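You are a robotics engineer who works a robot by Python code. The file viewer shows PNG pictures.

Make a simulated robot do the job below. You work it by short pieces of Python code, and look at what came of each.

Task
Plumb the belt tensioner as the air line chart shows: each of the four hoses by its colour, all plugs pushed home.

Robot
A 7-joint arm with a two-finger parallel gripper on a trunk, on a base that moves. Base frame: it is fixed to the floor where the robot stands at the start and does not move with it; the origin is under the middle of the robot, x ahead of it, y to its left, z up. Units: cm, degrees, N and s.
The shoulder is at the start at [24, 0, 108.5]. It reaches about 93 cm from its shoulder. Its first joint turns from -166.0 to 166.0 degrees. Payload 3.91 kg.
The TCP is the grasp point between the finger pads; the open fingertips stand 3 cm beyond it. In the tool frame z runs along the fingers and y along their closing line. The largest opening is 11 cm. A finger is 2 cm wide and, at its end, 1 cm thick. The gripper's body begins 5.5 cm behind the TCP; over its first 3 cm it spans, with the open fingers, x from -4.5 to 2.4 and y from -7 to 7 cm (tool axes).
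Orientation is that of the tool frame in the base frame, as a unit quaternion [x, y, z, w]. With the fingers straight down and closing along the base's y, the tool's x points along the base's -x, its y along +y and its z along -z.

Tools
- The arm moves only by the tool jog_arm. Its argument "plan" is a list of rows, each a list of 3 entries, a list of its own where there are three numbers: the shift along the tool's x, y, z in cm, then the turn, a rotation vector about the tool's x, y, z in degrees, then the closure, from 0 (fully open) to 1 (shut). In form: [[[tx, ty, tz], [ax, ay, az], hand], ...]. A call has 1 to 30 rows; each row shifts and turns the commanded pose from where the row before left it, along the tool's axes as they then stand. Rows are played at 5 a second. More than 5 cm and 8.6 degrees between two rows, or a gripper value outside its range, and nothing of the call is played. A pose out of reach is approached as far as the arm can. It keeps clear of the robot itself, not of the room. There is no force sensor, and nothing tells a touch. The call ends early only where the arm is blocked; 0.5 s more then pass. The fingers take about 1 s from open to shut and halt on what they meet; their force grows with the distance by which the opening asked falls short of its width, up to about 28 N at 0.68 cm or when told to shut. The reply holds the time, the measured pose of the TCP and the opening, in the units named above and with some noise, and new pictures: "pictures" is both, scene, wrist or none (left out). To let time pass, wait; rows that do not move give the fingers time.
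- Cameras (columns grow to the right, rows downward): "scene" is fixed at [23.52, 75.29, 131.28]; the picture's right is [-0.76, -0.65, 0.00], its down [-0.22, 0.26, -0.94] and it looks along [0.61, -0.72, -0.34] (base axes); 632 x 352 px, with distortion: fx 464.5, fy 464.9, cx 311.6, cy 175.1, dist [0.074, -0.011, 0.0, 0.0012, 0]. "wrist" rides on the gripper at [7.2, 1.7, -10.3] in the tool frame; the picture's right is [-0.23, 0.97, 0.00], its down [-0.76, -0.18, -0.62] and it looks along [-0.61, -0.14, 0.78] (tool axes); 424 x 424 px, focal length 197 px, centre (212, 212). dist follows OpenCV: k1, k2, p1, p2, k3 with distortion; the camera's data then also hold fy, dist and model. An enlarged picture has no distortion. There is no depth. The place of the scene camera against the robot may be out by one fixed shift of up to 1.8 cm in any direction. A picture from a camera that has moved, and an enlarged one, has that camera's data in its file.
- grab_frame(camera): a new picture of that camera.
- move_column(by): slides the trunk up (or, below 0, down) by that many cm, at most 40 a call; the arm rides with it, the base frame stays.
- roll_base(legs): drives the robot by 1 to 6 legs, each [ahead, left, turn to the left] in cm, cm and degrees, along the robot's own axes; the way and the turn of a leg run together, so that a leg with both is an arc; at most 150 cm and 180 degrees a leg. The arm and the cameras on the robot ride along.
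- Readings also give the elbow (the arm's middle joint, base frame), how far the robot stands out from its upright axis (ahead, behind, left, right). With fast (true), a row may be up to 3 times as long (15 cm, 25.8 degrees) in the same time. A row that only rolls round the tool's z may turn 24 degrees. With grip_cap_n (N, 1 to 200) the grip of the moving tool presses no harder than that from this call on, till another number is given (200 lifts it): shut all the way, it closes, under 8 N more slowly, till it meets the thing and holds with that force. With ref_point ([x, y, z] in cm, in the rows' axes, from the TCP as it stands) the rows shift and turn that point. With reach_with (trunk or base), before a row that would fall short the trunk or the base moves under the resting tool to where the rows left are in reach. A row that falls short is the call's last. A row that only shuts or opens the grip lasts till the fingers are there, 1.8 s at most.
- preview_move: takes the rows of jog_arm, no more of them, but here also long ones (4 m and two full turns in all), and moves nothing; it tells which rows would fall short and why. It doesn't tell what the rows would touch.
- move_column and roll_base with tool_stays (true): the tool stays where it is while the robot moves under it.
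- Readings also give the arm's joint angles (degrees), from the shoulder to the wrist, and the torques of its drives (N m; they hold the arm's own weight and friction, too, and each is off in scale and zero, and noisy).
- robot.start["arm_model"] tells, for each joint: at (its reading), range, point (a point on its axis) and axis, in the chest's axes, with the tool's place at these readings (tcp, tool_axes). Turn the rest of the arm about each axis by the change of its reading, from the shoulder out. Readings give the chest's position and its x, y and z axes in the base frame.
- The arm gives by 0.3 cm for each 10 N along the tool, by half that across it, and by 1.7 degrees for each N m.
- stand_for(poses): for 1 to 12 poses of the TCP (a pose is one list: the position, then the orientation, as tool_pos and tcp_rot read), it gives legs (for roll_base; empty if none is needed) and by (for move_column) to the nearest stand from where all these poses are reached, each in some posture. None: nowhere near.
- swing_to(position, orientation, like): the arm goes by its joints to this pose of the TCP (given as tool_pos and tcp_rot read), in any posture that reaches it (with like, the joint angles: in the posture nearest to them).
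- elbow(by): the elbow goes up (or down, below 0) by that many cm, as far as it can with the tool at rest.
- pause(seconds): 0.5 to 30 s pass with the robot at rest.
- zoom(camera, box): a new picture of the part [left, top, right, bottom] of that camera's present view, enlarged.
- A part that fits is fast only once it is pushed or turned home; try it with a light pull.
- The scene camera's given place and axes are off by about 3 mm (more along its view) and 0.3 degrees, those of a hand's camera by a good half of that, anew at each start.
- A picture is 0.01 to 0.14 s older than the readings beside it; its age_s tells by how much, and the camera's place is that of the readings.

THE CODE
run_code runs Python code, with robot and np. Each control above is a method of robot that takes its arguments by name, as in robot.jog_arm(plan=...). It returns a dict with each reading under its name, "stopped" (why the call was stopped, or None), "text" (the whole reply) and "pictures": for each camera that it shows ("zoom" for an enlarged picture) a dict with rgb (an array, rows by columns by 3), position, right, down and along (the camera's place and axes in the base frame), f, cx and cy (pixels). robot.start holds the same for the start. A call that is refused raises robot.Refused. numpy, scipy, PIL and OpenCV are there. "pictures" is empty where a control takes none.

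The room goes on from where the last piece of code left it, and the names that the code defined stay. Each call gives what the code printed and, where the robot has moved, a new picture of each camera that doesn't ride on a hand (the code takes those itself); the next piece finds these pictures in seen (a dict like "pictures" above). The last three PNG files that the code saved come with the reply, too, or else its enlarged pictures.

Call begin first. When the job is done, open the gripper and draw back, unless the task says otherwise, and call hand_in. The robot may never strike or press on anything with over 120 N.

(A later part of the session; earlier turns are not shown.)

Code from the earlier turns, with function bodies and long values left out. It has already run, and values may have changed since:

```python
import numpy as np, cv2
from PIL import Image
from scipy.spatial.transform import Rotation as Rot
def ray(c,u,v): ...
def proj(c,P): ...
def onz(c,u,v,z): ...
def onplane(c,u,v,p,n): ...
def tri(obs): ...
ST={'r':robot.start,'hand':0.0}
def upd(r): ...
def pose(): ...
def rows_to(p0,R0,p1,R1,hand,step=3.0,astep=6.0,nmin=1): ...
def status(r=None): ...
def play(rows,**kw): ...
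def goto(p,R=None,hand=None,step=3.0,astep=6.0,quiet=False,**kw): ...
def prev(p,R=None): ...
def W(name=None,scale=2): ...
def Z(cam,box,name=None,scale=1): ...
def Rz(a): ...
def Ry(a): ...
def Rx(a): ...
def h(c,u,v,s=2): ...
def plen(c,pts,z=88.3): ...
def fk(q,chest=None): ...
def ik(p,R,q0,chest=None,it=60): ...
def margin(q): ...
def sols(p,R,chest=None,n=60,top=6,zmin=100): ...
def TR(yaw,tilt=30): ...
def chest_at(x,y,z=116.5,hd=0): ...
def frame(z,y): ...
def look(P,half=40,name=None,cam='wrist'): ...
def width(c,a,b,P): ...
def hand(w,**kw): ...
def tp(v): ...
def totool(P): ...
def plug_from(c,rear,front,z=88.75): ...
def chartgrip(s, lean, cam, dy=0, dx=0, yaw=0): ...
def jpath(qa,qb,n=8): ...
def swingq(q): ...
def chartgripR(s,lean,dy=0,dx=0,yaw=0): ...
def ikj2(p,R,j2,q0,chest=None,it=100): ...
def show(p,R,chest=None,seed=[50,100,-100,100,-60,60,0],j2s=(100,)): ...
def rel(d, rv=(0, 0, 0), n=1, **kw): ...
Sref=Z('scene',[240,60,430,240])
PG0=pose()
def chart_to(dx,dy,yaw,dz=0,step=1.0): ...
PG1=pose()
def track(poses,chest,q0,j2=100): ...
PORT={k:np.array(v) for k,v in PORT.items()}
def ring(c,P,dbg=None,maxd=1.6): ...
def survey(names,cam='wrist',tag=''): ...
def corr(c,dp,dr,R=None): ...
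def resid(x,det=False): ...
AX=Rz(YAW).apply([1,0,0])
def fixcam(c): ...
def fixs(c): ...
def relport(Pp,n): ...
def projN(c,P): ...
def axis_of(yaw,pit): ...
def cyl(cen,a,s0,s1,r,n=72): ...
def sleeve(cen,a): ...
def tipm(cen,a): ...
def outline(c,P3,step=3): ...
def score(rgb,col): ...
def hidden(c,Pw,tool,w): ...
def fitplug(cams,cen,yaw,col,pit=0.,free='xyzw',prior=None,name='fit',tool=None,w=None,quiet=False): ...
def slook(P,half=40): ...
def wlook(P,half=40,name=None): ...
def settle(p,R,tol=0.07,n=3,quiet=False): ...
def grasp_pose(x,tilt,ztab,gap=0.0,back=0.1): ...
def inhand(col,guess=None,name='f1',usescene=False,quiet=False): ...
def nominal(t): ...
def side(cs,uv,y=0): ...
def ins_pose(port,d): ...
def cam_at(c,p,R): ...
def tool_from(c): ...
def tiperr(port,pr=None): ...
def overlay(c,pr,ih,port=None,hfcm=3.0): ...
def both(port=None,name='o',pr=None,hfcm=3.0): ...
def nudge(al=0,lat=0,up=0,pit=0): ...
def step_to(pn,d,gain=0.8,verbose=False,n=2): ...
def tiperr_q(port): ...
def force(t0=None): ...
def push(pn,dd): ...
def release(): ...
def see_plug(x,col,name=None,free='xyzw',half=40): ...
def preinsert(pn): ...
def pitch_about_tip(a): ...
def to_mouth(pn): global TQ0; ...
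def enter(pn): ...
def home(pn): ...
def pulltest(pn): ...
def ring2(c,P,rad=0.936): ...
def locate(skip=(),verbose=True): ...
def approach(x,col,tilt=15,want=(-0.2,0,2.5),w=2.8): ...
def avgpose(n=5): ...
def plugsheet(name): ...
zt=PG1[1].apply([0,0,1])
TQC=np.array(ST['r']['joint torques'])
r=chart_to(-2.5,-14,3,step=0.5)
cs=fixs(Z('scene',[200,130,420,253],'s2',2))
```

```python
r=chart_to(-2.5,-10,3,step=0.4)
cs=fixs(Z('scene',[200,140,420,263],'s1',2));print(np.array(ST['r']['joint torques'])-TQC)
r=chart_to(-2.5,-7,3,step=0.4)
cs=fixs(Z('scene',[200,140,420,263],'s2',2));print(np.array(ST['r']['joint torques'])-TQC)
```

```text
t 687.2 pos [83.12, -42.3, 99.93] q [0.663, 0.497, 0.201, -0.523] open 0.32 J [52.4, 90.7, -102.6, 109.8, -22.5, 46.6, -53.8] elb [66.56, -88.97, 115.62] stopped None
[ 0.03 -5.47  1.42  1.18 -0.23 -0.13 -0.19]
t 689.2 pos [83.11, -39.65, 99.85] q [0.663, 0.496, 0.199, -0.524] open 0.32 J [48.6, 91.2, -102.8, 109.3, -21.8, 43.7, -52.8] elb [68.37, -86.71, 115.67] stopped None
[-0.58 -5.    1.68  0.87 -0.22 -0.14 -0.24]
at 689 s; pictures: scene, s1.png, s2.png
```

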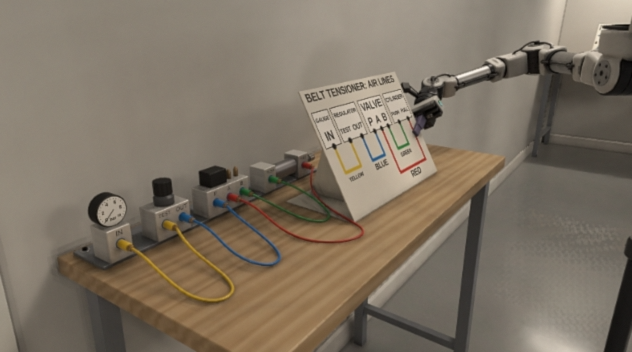

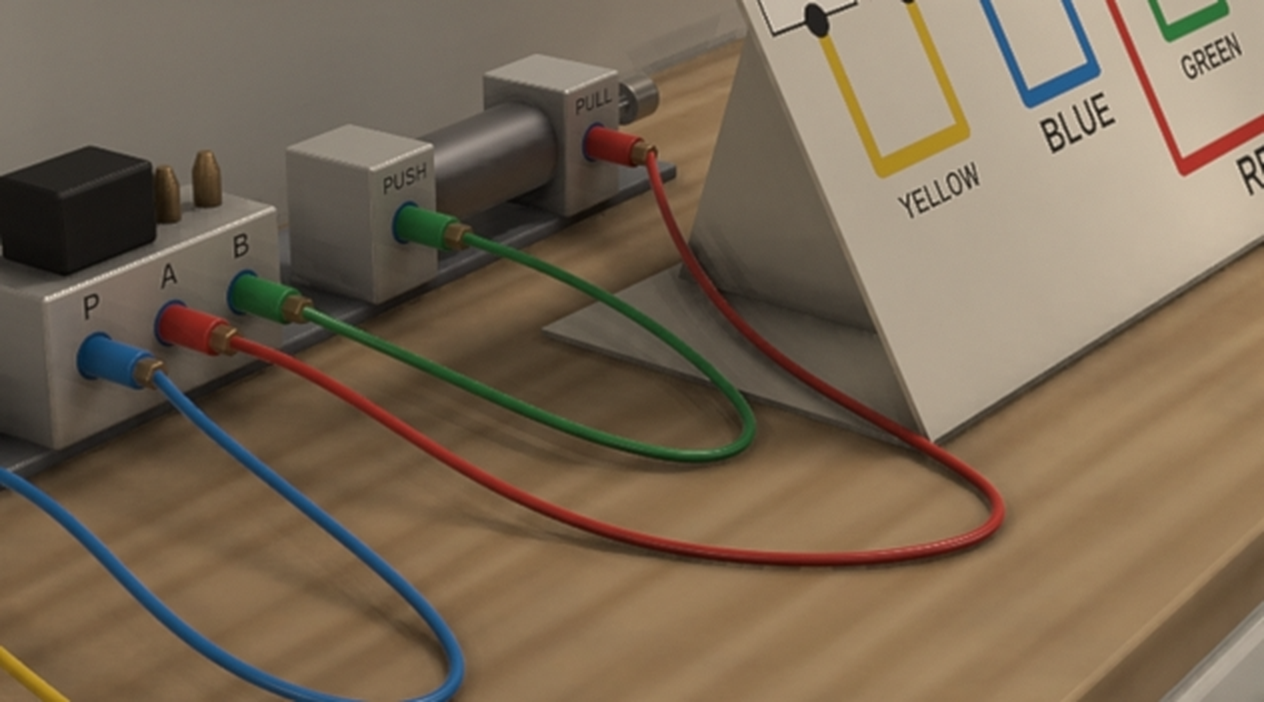

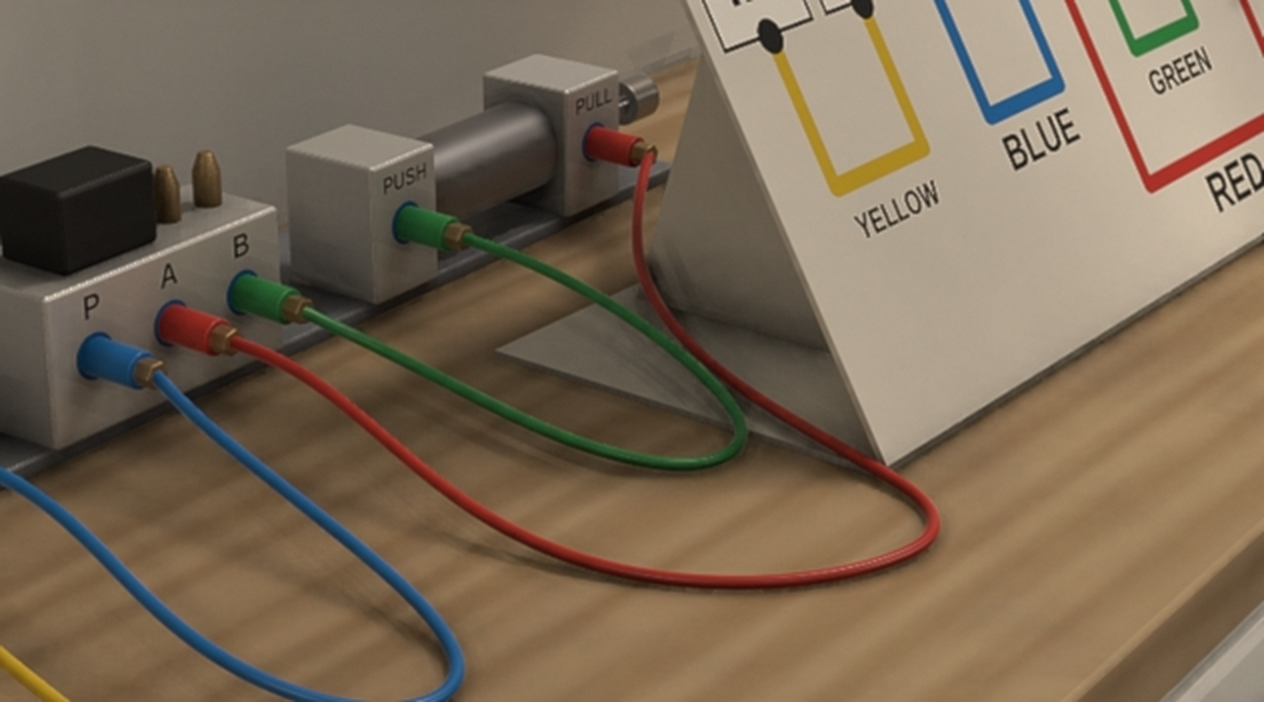

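```python
r=chart_to(-2.3,-3.5,3,step=0.3)
cs=fixs(Z('scene',[200,140,420,263],'s1',2));print(np.array(ST['r']['joint torques'])-TQC)
cn=Z('scene',[240,60,430,240])
print(Sref['rgb'].shape,cn['rgb'].shape)
Image.fromarray(cv2.resize(np.hstack([Sref['rgb'],cn['rgb']]),None,fx=2,fy=2,interpolation=cv2.INTER_CUBIC)).save('cmp.png')
```

```text
t 692.0 pos [83.31, -36.07, 99.97] q [0.662, 0.497, 0.199, -0.524] open 0.32 J [43.5, 90.9, -102.5, 107.7, -22.3, 40.5, -51.0] elb [70.32, -84.72, 115.29] stopped None
[ 0.12 -4.24  2.17  1.19  0.03 -0.41 -0.16]
(351, 632, 3) (351, 632, 3)
at 692 s; pictures: scene, s1.png
```

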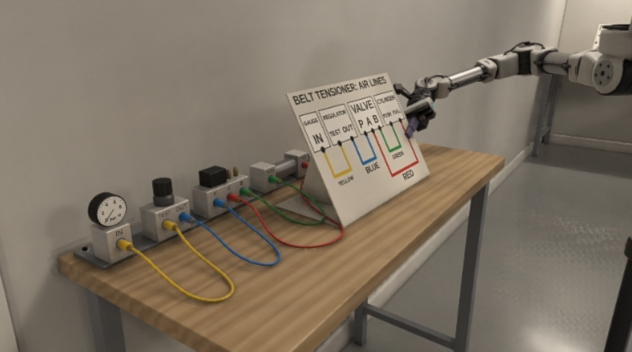

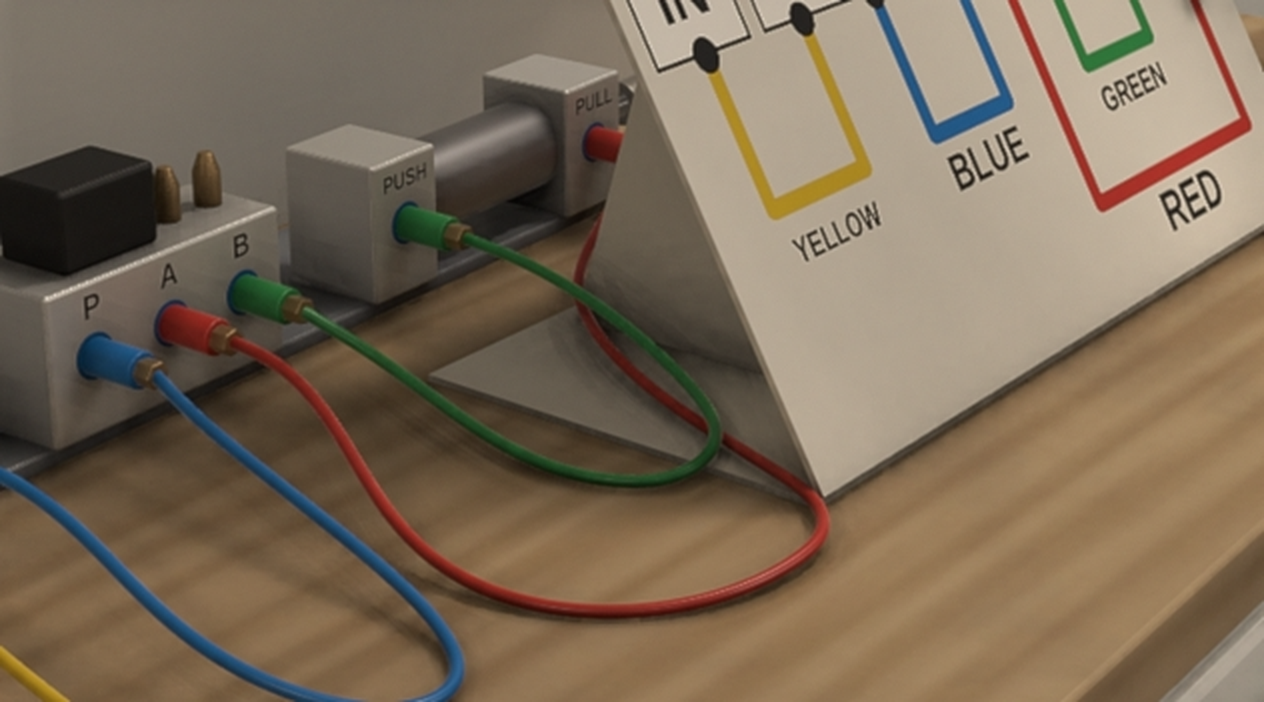

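```python
r=chart_to(-1.7,-1.2,2,step=0.3)
cs=fixs(Z('scene',[200,140,420,263],'s1',2));print(np.array(ST['r']['joint torques'])-TQC)
cn=Z('scene',[240,60,430,240])
Image.fromarray(cv2.resize(Sref['rgb'],None,fx=2,fy=2,interpolation=cv2.INTER_CUBIC)).save('ref.png')
Image.fromarray(cv2.resize(cn['rgb'],None,fx=2,fy=2,interpolation=cv2.INTER_CUBIC)).save('now.png')
print({k:Sref[k] for k in ('f','cx','cy')},{k:cn[k] for k in ('f','cx','cy')})
```

```text
t 694.1 pos [84.16, -33.61, 99.94] q [0.666, 0.491, 0.204, -0.524] open 0.32 J [40.0, 90.6, -102.3, 105.7, -22.5, 38.5, -49.7] elb [71.62, -82.75, 115.16] stopped None
[-0.04 -4.7   2.74  0.91  0.24 -0.38 -0.15]
{'f': 910.2, 'cx': 270.7, 'cy': 224.1} {'f': 910.2, 'cx': 270.7, 'cy': 224.1}
at 694 s; pictures: scene, s1.png, ref.png, now.png
```

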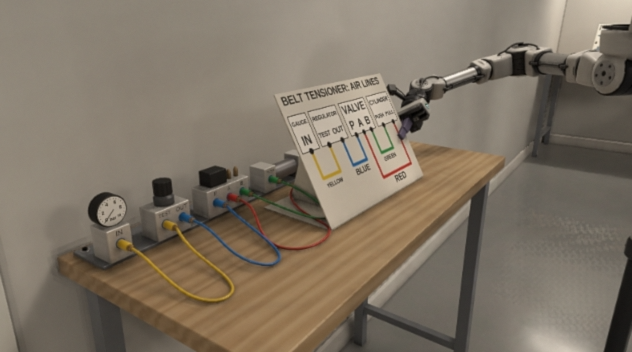

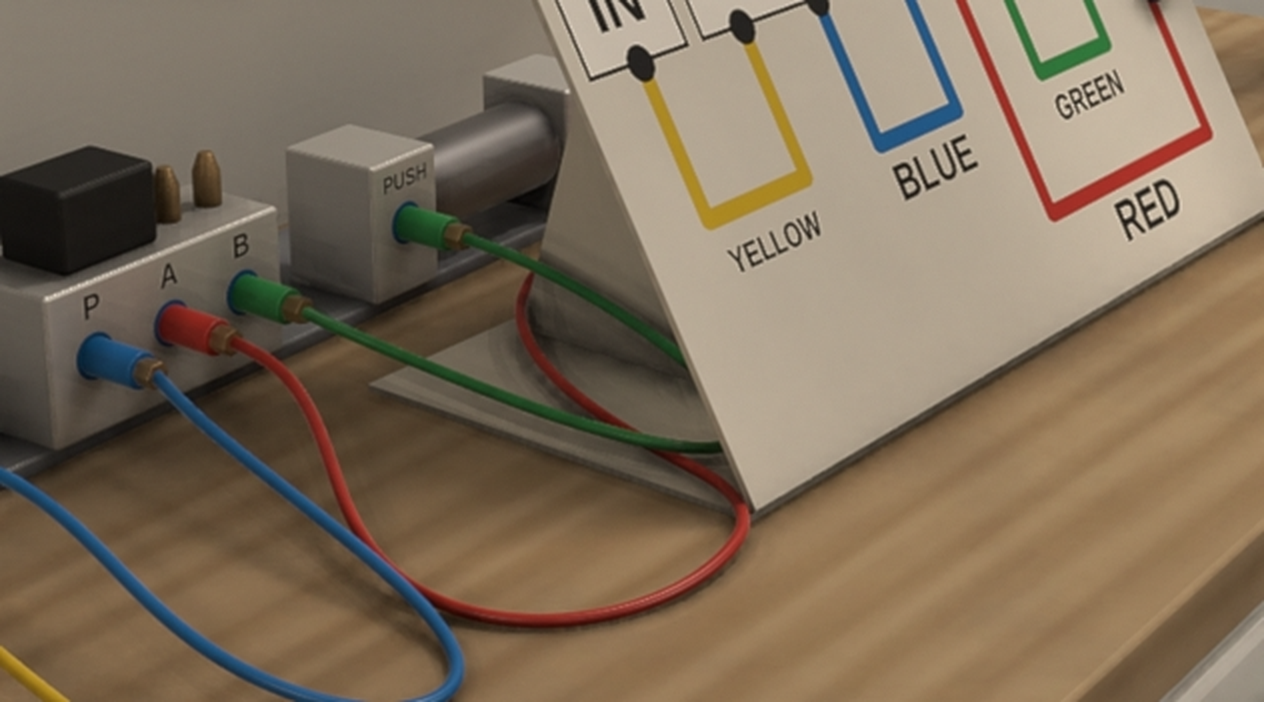

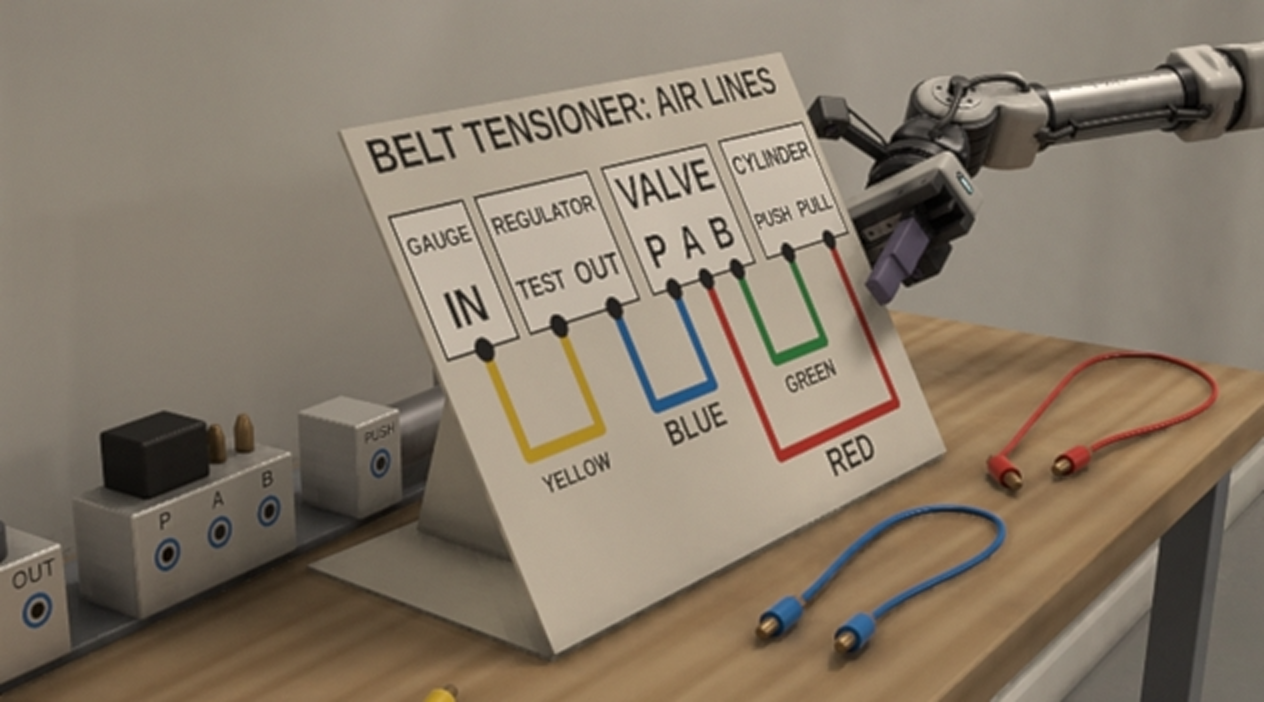

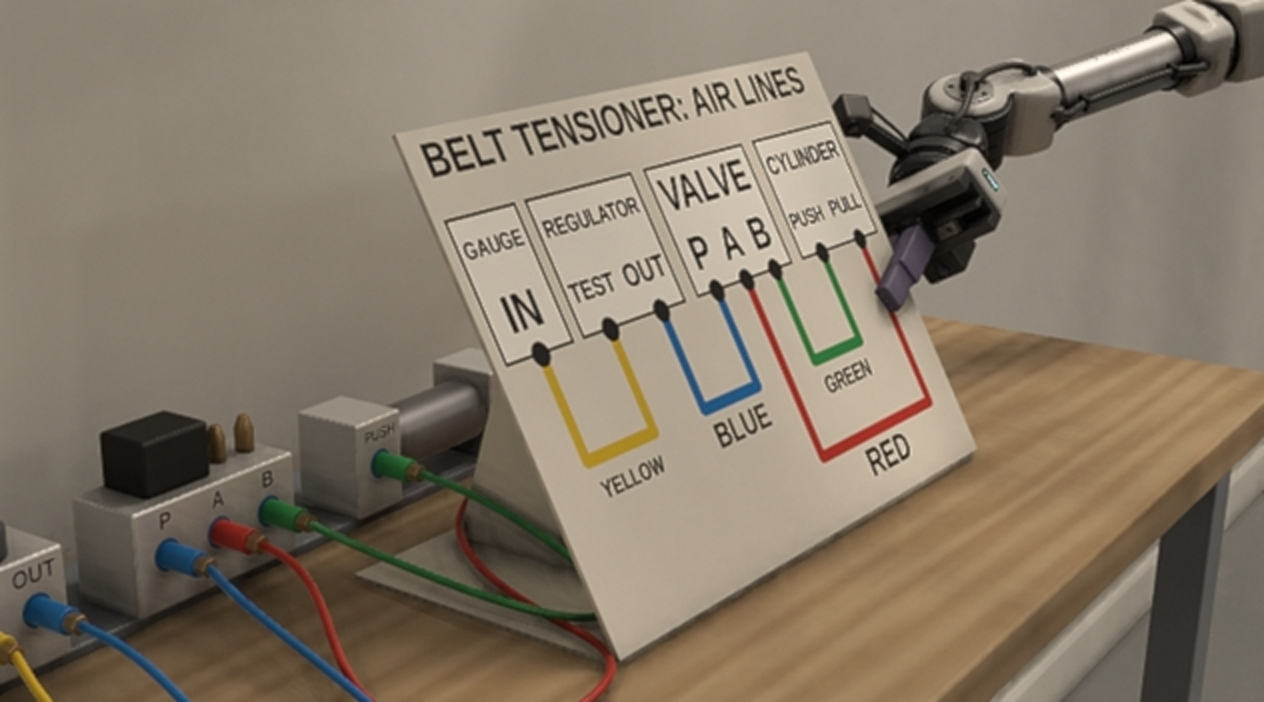

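```python
a=fixs(Sref);b=fixs(cn)
for nm,u0,u1 in [('FL',(552,657),(618,661)),('FR',(945,453),(975,453)),('BL',(311,567),(356,575))]:
    p0=onz(*h(a,*u0),88.1);p1=onz(*h(b,*u1),88.1);print(nm,p0,p1,p1-p0,np.linalg.norm(p1-p0).round(2))
s0=robot.start['pictures']['scene']['rgb'];s1=robot.grab_frame(camera='scene')['pictures']['scene']['rgb']
Image.fromarray(cv2.resize(np.vstack([s0,s1]),None,fx=2,fy=2,interpolation=cv2.INTER_CUBIC)).save('cmp.png')
```

```text
FL [79.67  7.71 88.1 ] [76.7   5.81 88.1 ] [-2.97 -1.9   0.  ] 3.52
FR [ 79.36 -34.54  88.1 ] [ 77.77 -35.9   88.1 ] [-1.59 -1.36  0.  ] 2.09
BL [98.32  7.77 88.1 ] [95.43  6.87 88.1 ] [-2.89 -0.9   0.  ] 3.03
at 694 s; pictures: cmp.png
```

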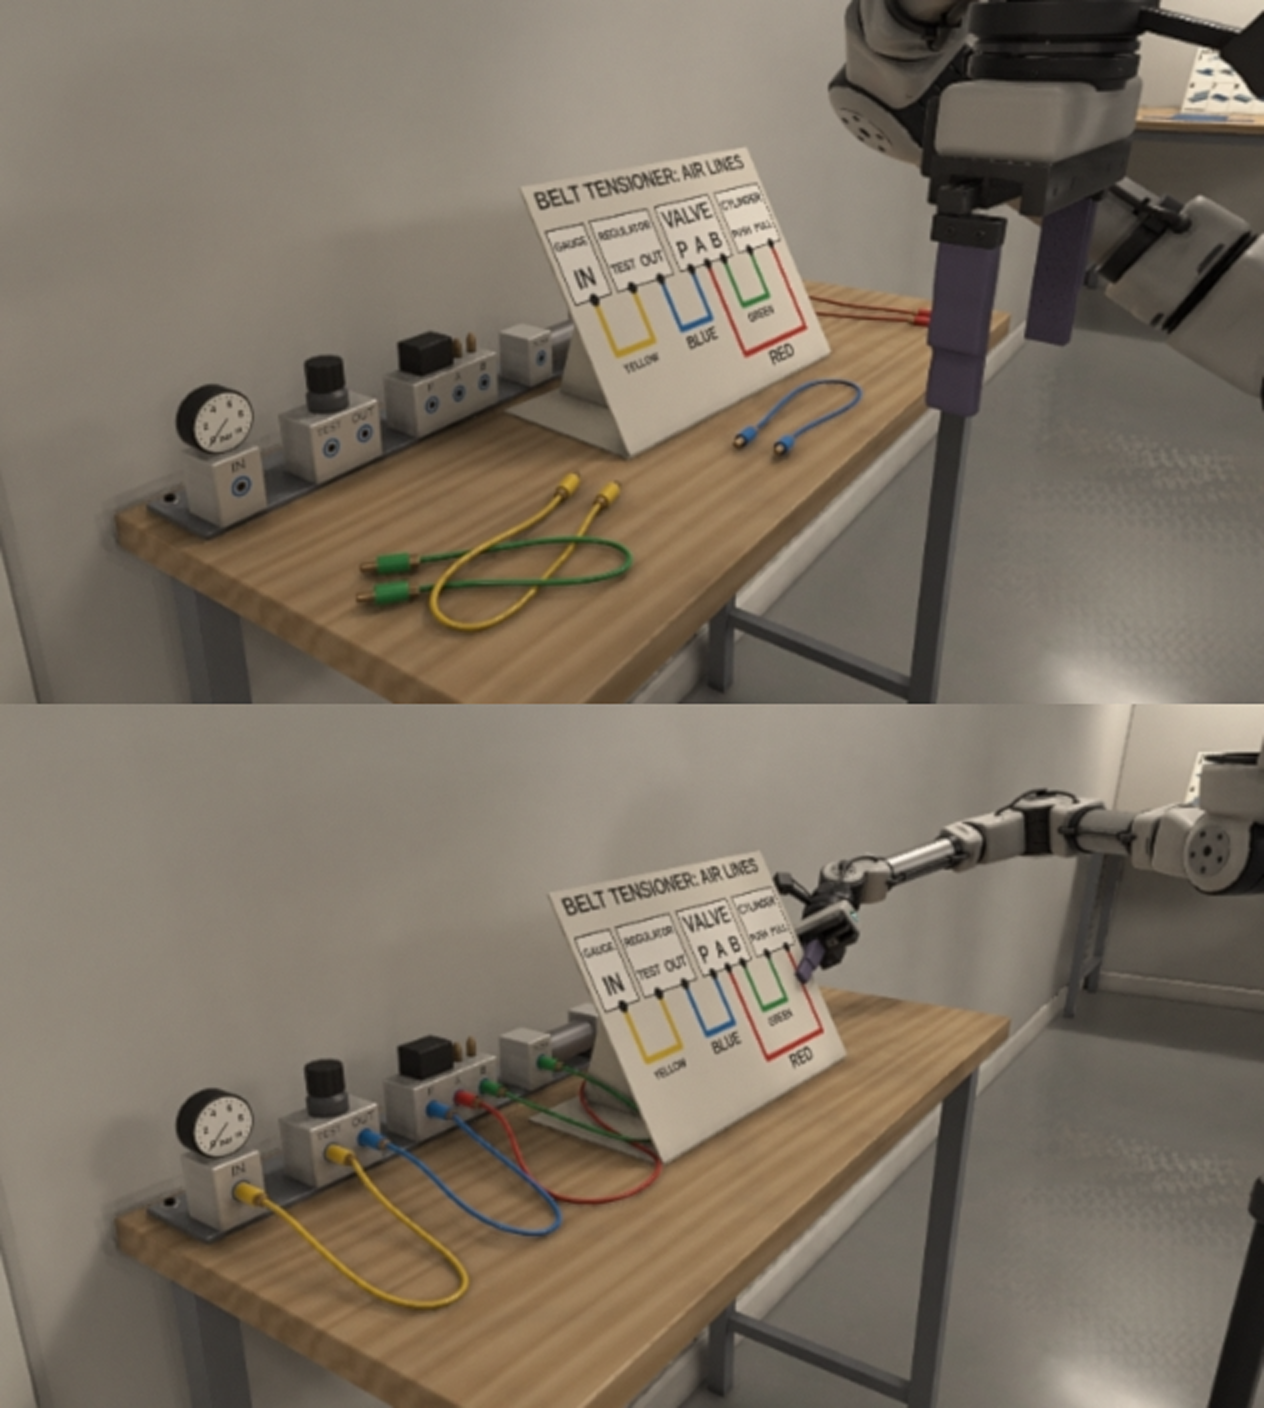

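```python
hand(2.0);upd(robot.pause(seconds=0.5));hand(4);upd(robot.pause(seconds=1))
p,R=pose();z=R.apply([0,0,1])
r=goto(p-4*z,R,step=0.8)
r=goto(p-9*z,R,step=1.5)
c=W('w');cn=Z('scene',[240,60,430,240],'now',2)
```

```text
t 698.7 pos [85.23, -37.31, 101.4] q [0.664, 0.487, 0.208, -0.527] open 4.0 J [44.7, 91.3, -101.3, 105.8, -20.6, 42.6, -51.7] elb [69.63, -84.95, 116.29] stopped None
t 700.0 pos [86.08, -41.62, 103.46] q [0.664, 0.487, 0.208, -0.527] open 4.0 J [49.5, 91.9, -100.1, 104.8, -19.8, 48.3, -52.9] elb [68.27, -87.44, 117.2] stopped None
at 700 s; pictures: scene, w.png, now.png
```

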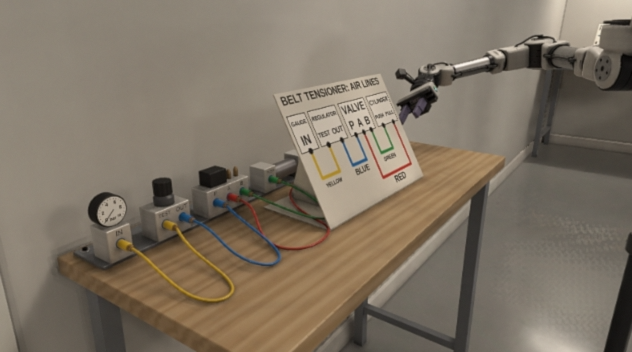

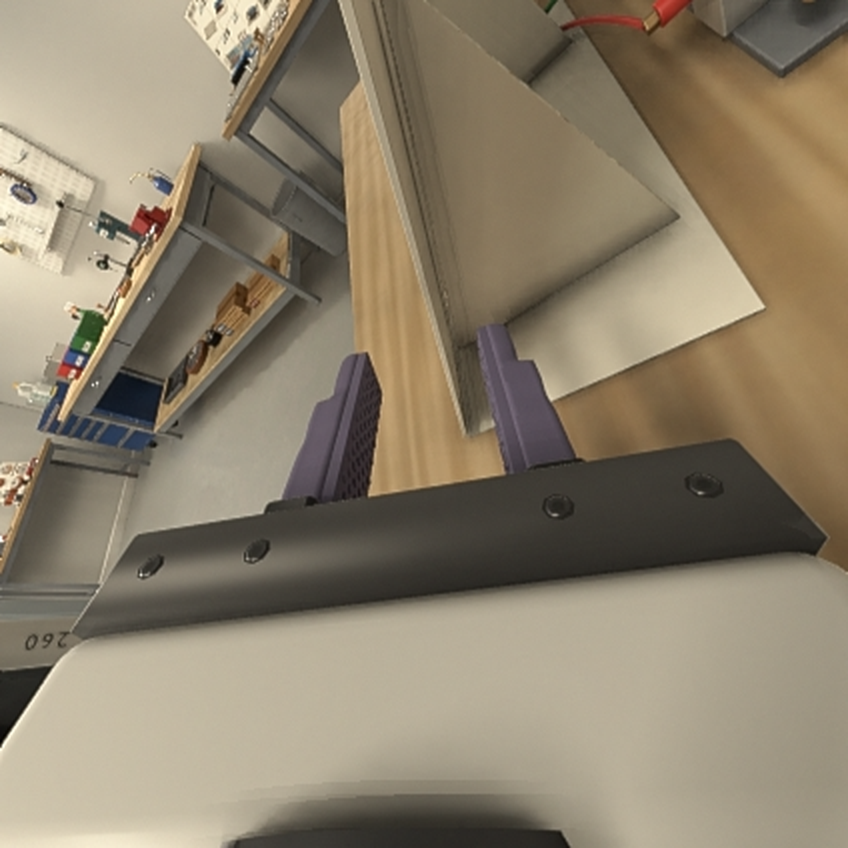

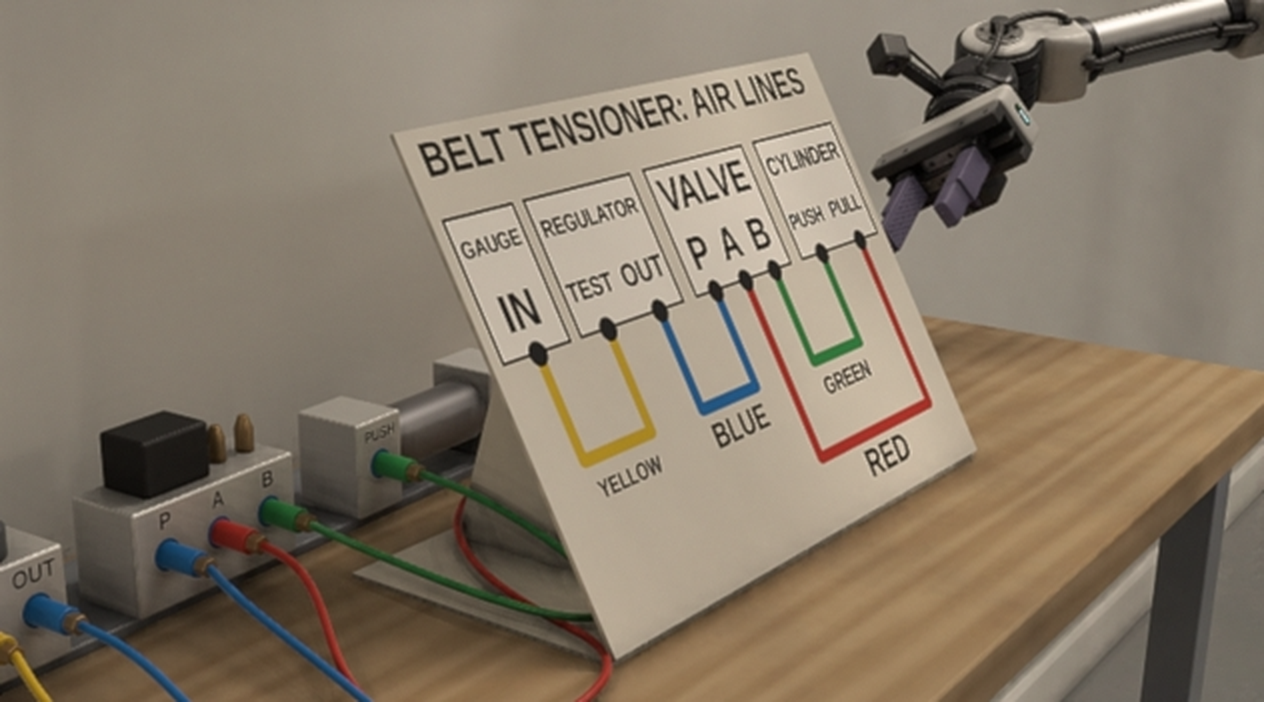

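```python
p,R=pose()
R2=R*Rot.from_rotvec(np.radians([0,15,0]))
r=goto(np.array([89,-47,104.]),R2,step=1.5,astep=4);upd(robot.pause(seconds=2))
c=W('w');cz=wlook(PORT['PULL']-AX*2,40,'z')
plugsheet('ps')
```

```text
t 701.4 pos [88.98, -47.0, 103.99] q [0.63, 0.417, 0.292, -0.586] open 4.0 J [57.7, 81.0, -97.0, 102.1, -16.9, 50.9, -59.5] elb [63.89, -90.27, 110.59] stopped None
at 703 s; pictures: scene, w.png, z.png, ps.png
```

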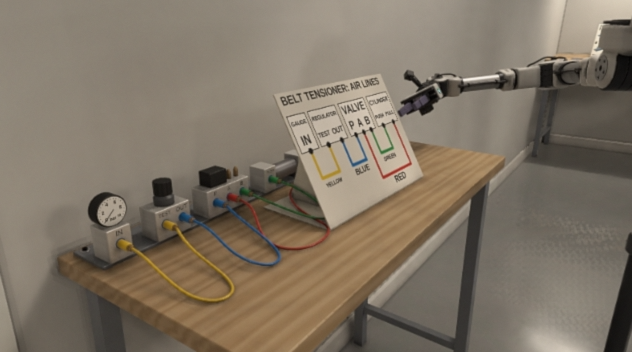

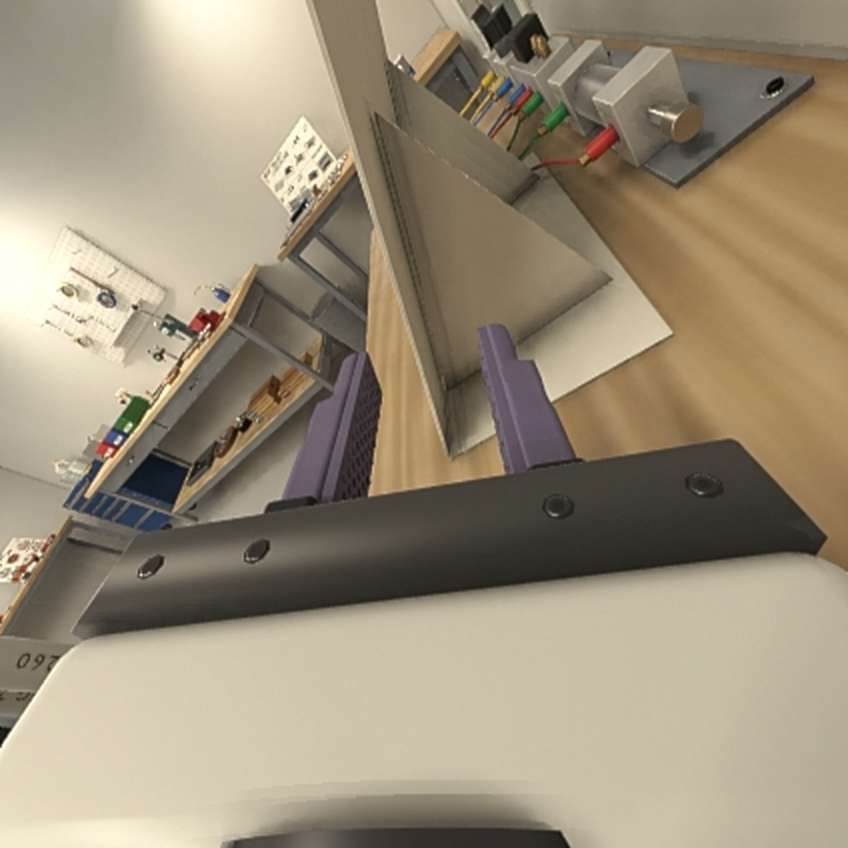

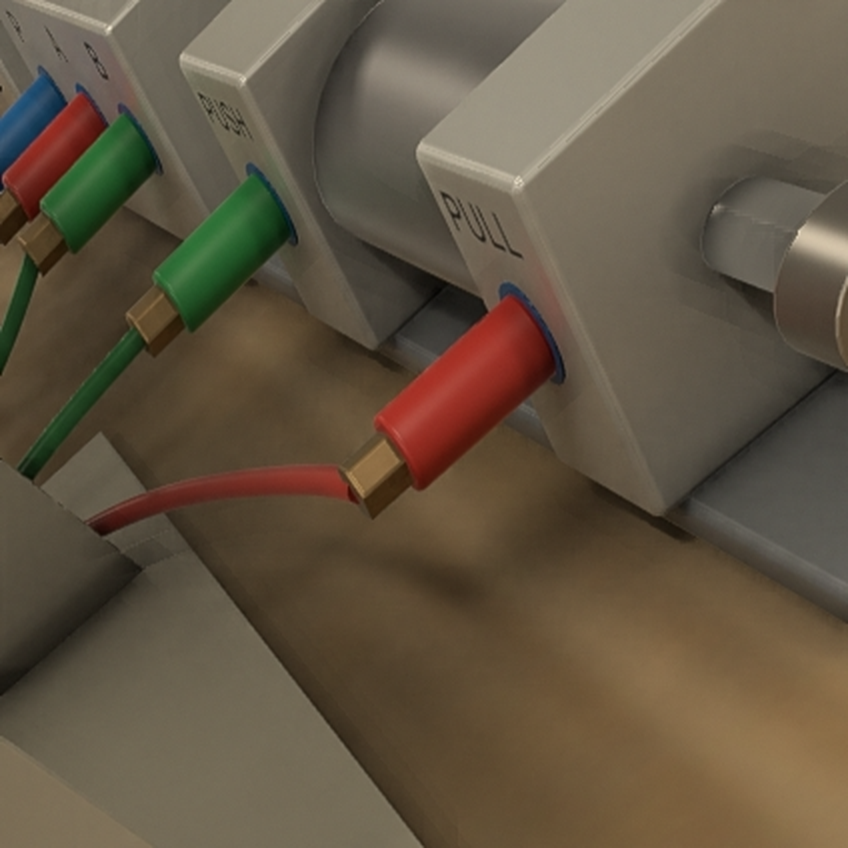

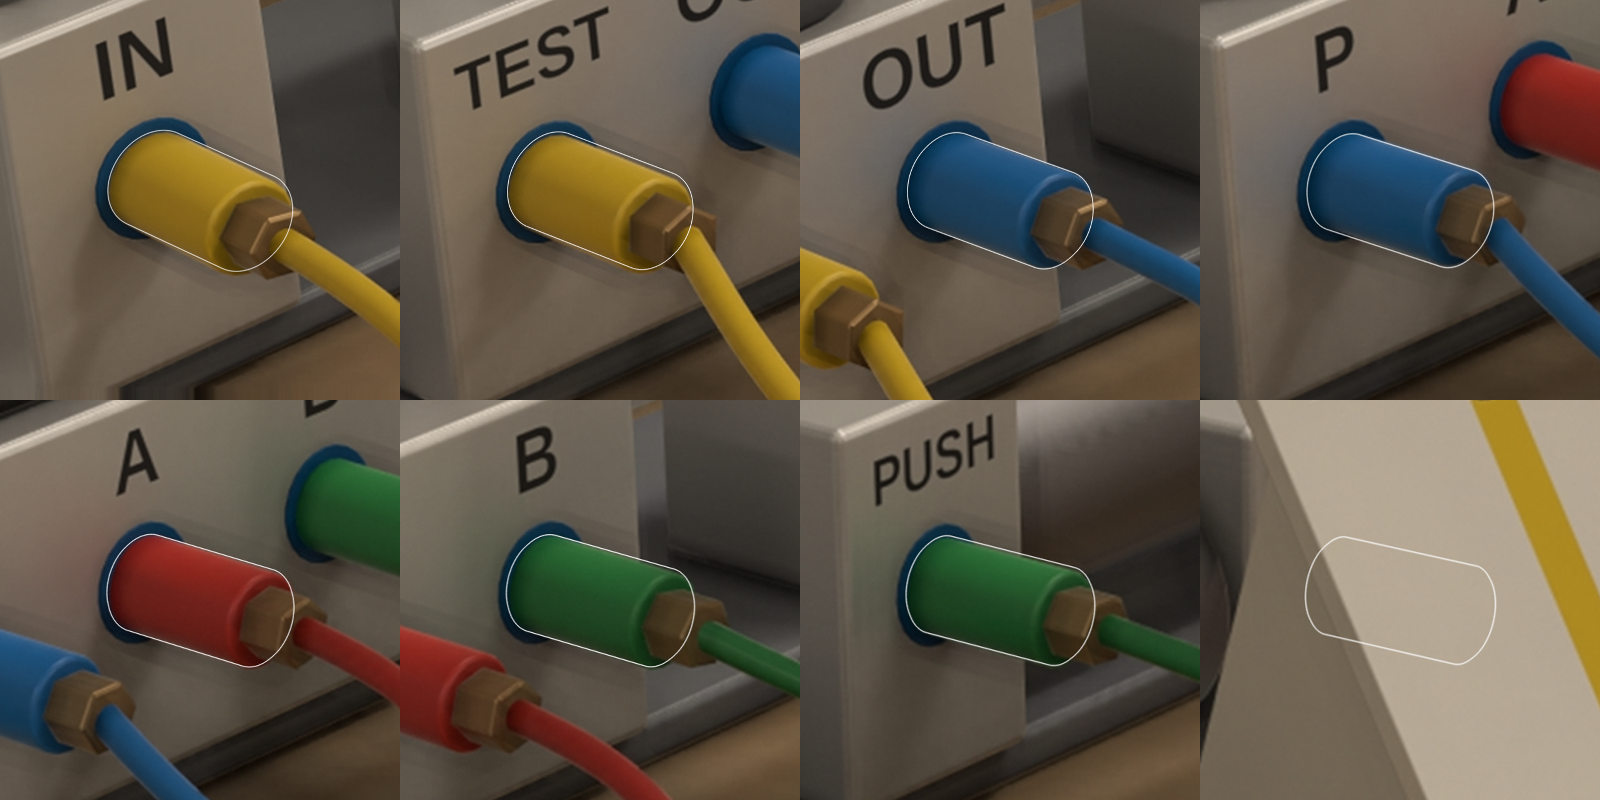

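```python
r=goto(np.array([76,-54,112.]),PG0[1],step=2.5,astep=5)
hand(11)
r=upd(robot.roll_base(legs=[[-5,0,0]]));upd(robot.pause(seconds=10));status()
cn=Z('scene',[240,60,430,240],'now',2);Z('scene',[50,130,370,310],'s',2);
```

```text
t 705.4 pos [75.99, -54.01, 112.23] q [0.674, 0.477, 0.216, -0.521] open 4.0 J [77.8, 98.7, -90.0, 124.5, -15.2, 56.7, -49.4] elb [52.81, -96.66, 122.38] stopped None
t 717.9 pos [70.95, -54.16, 112.21] q [0.676, 0.476, 0.213, -0.52] open 10.98 J [77.7, 98.9, -90.0, 124.3, -15.2, 56.9, -49.0] elb [47.94, -96.37, 122.19] stopped None
at 718 s; pictures: scene, now.png, s.png
```

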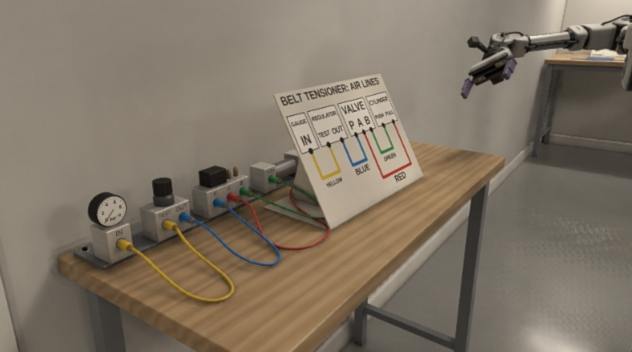

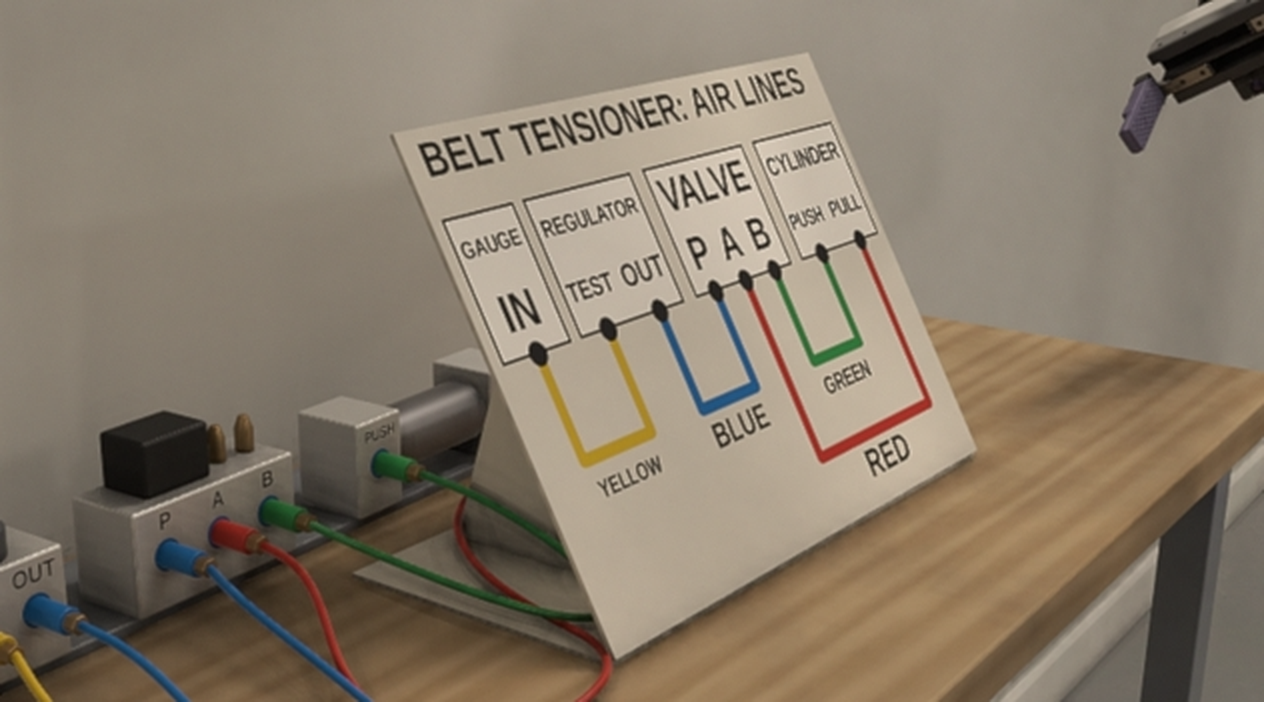

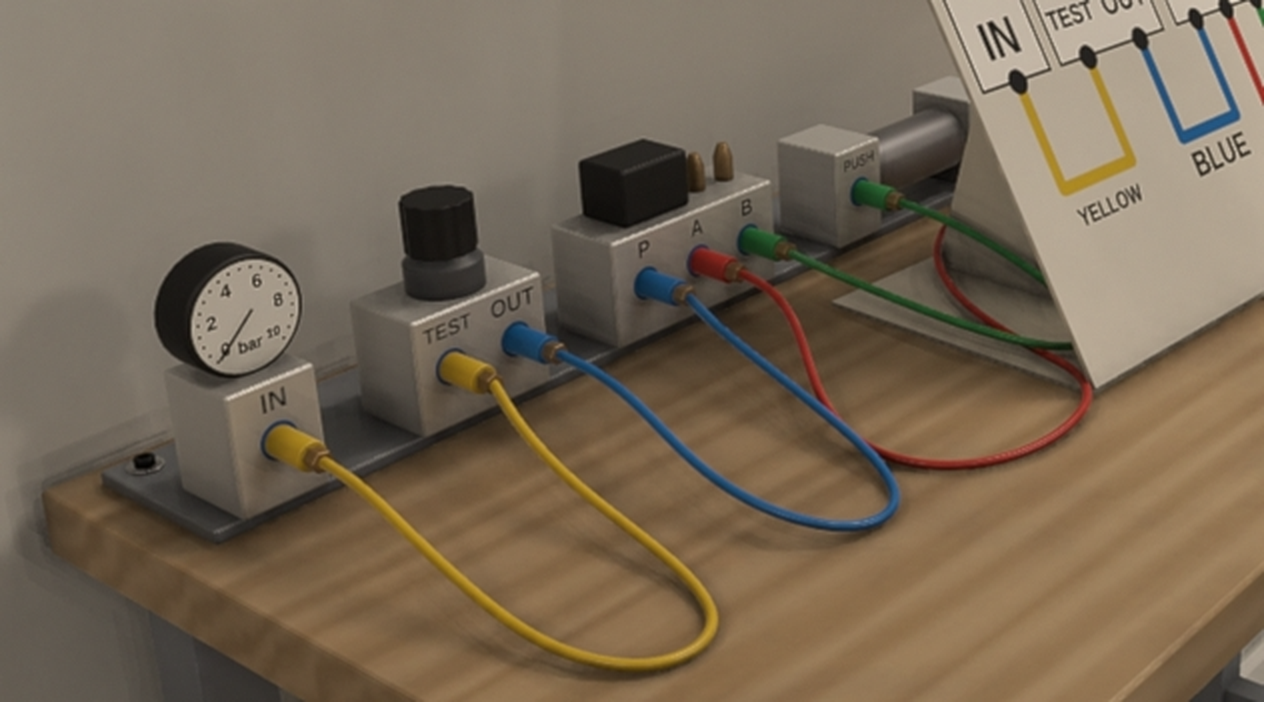

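Request:
hand_in()

```text
Handed in.
```

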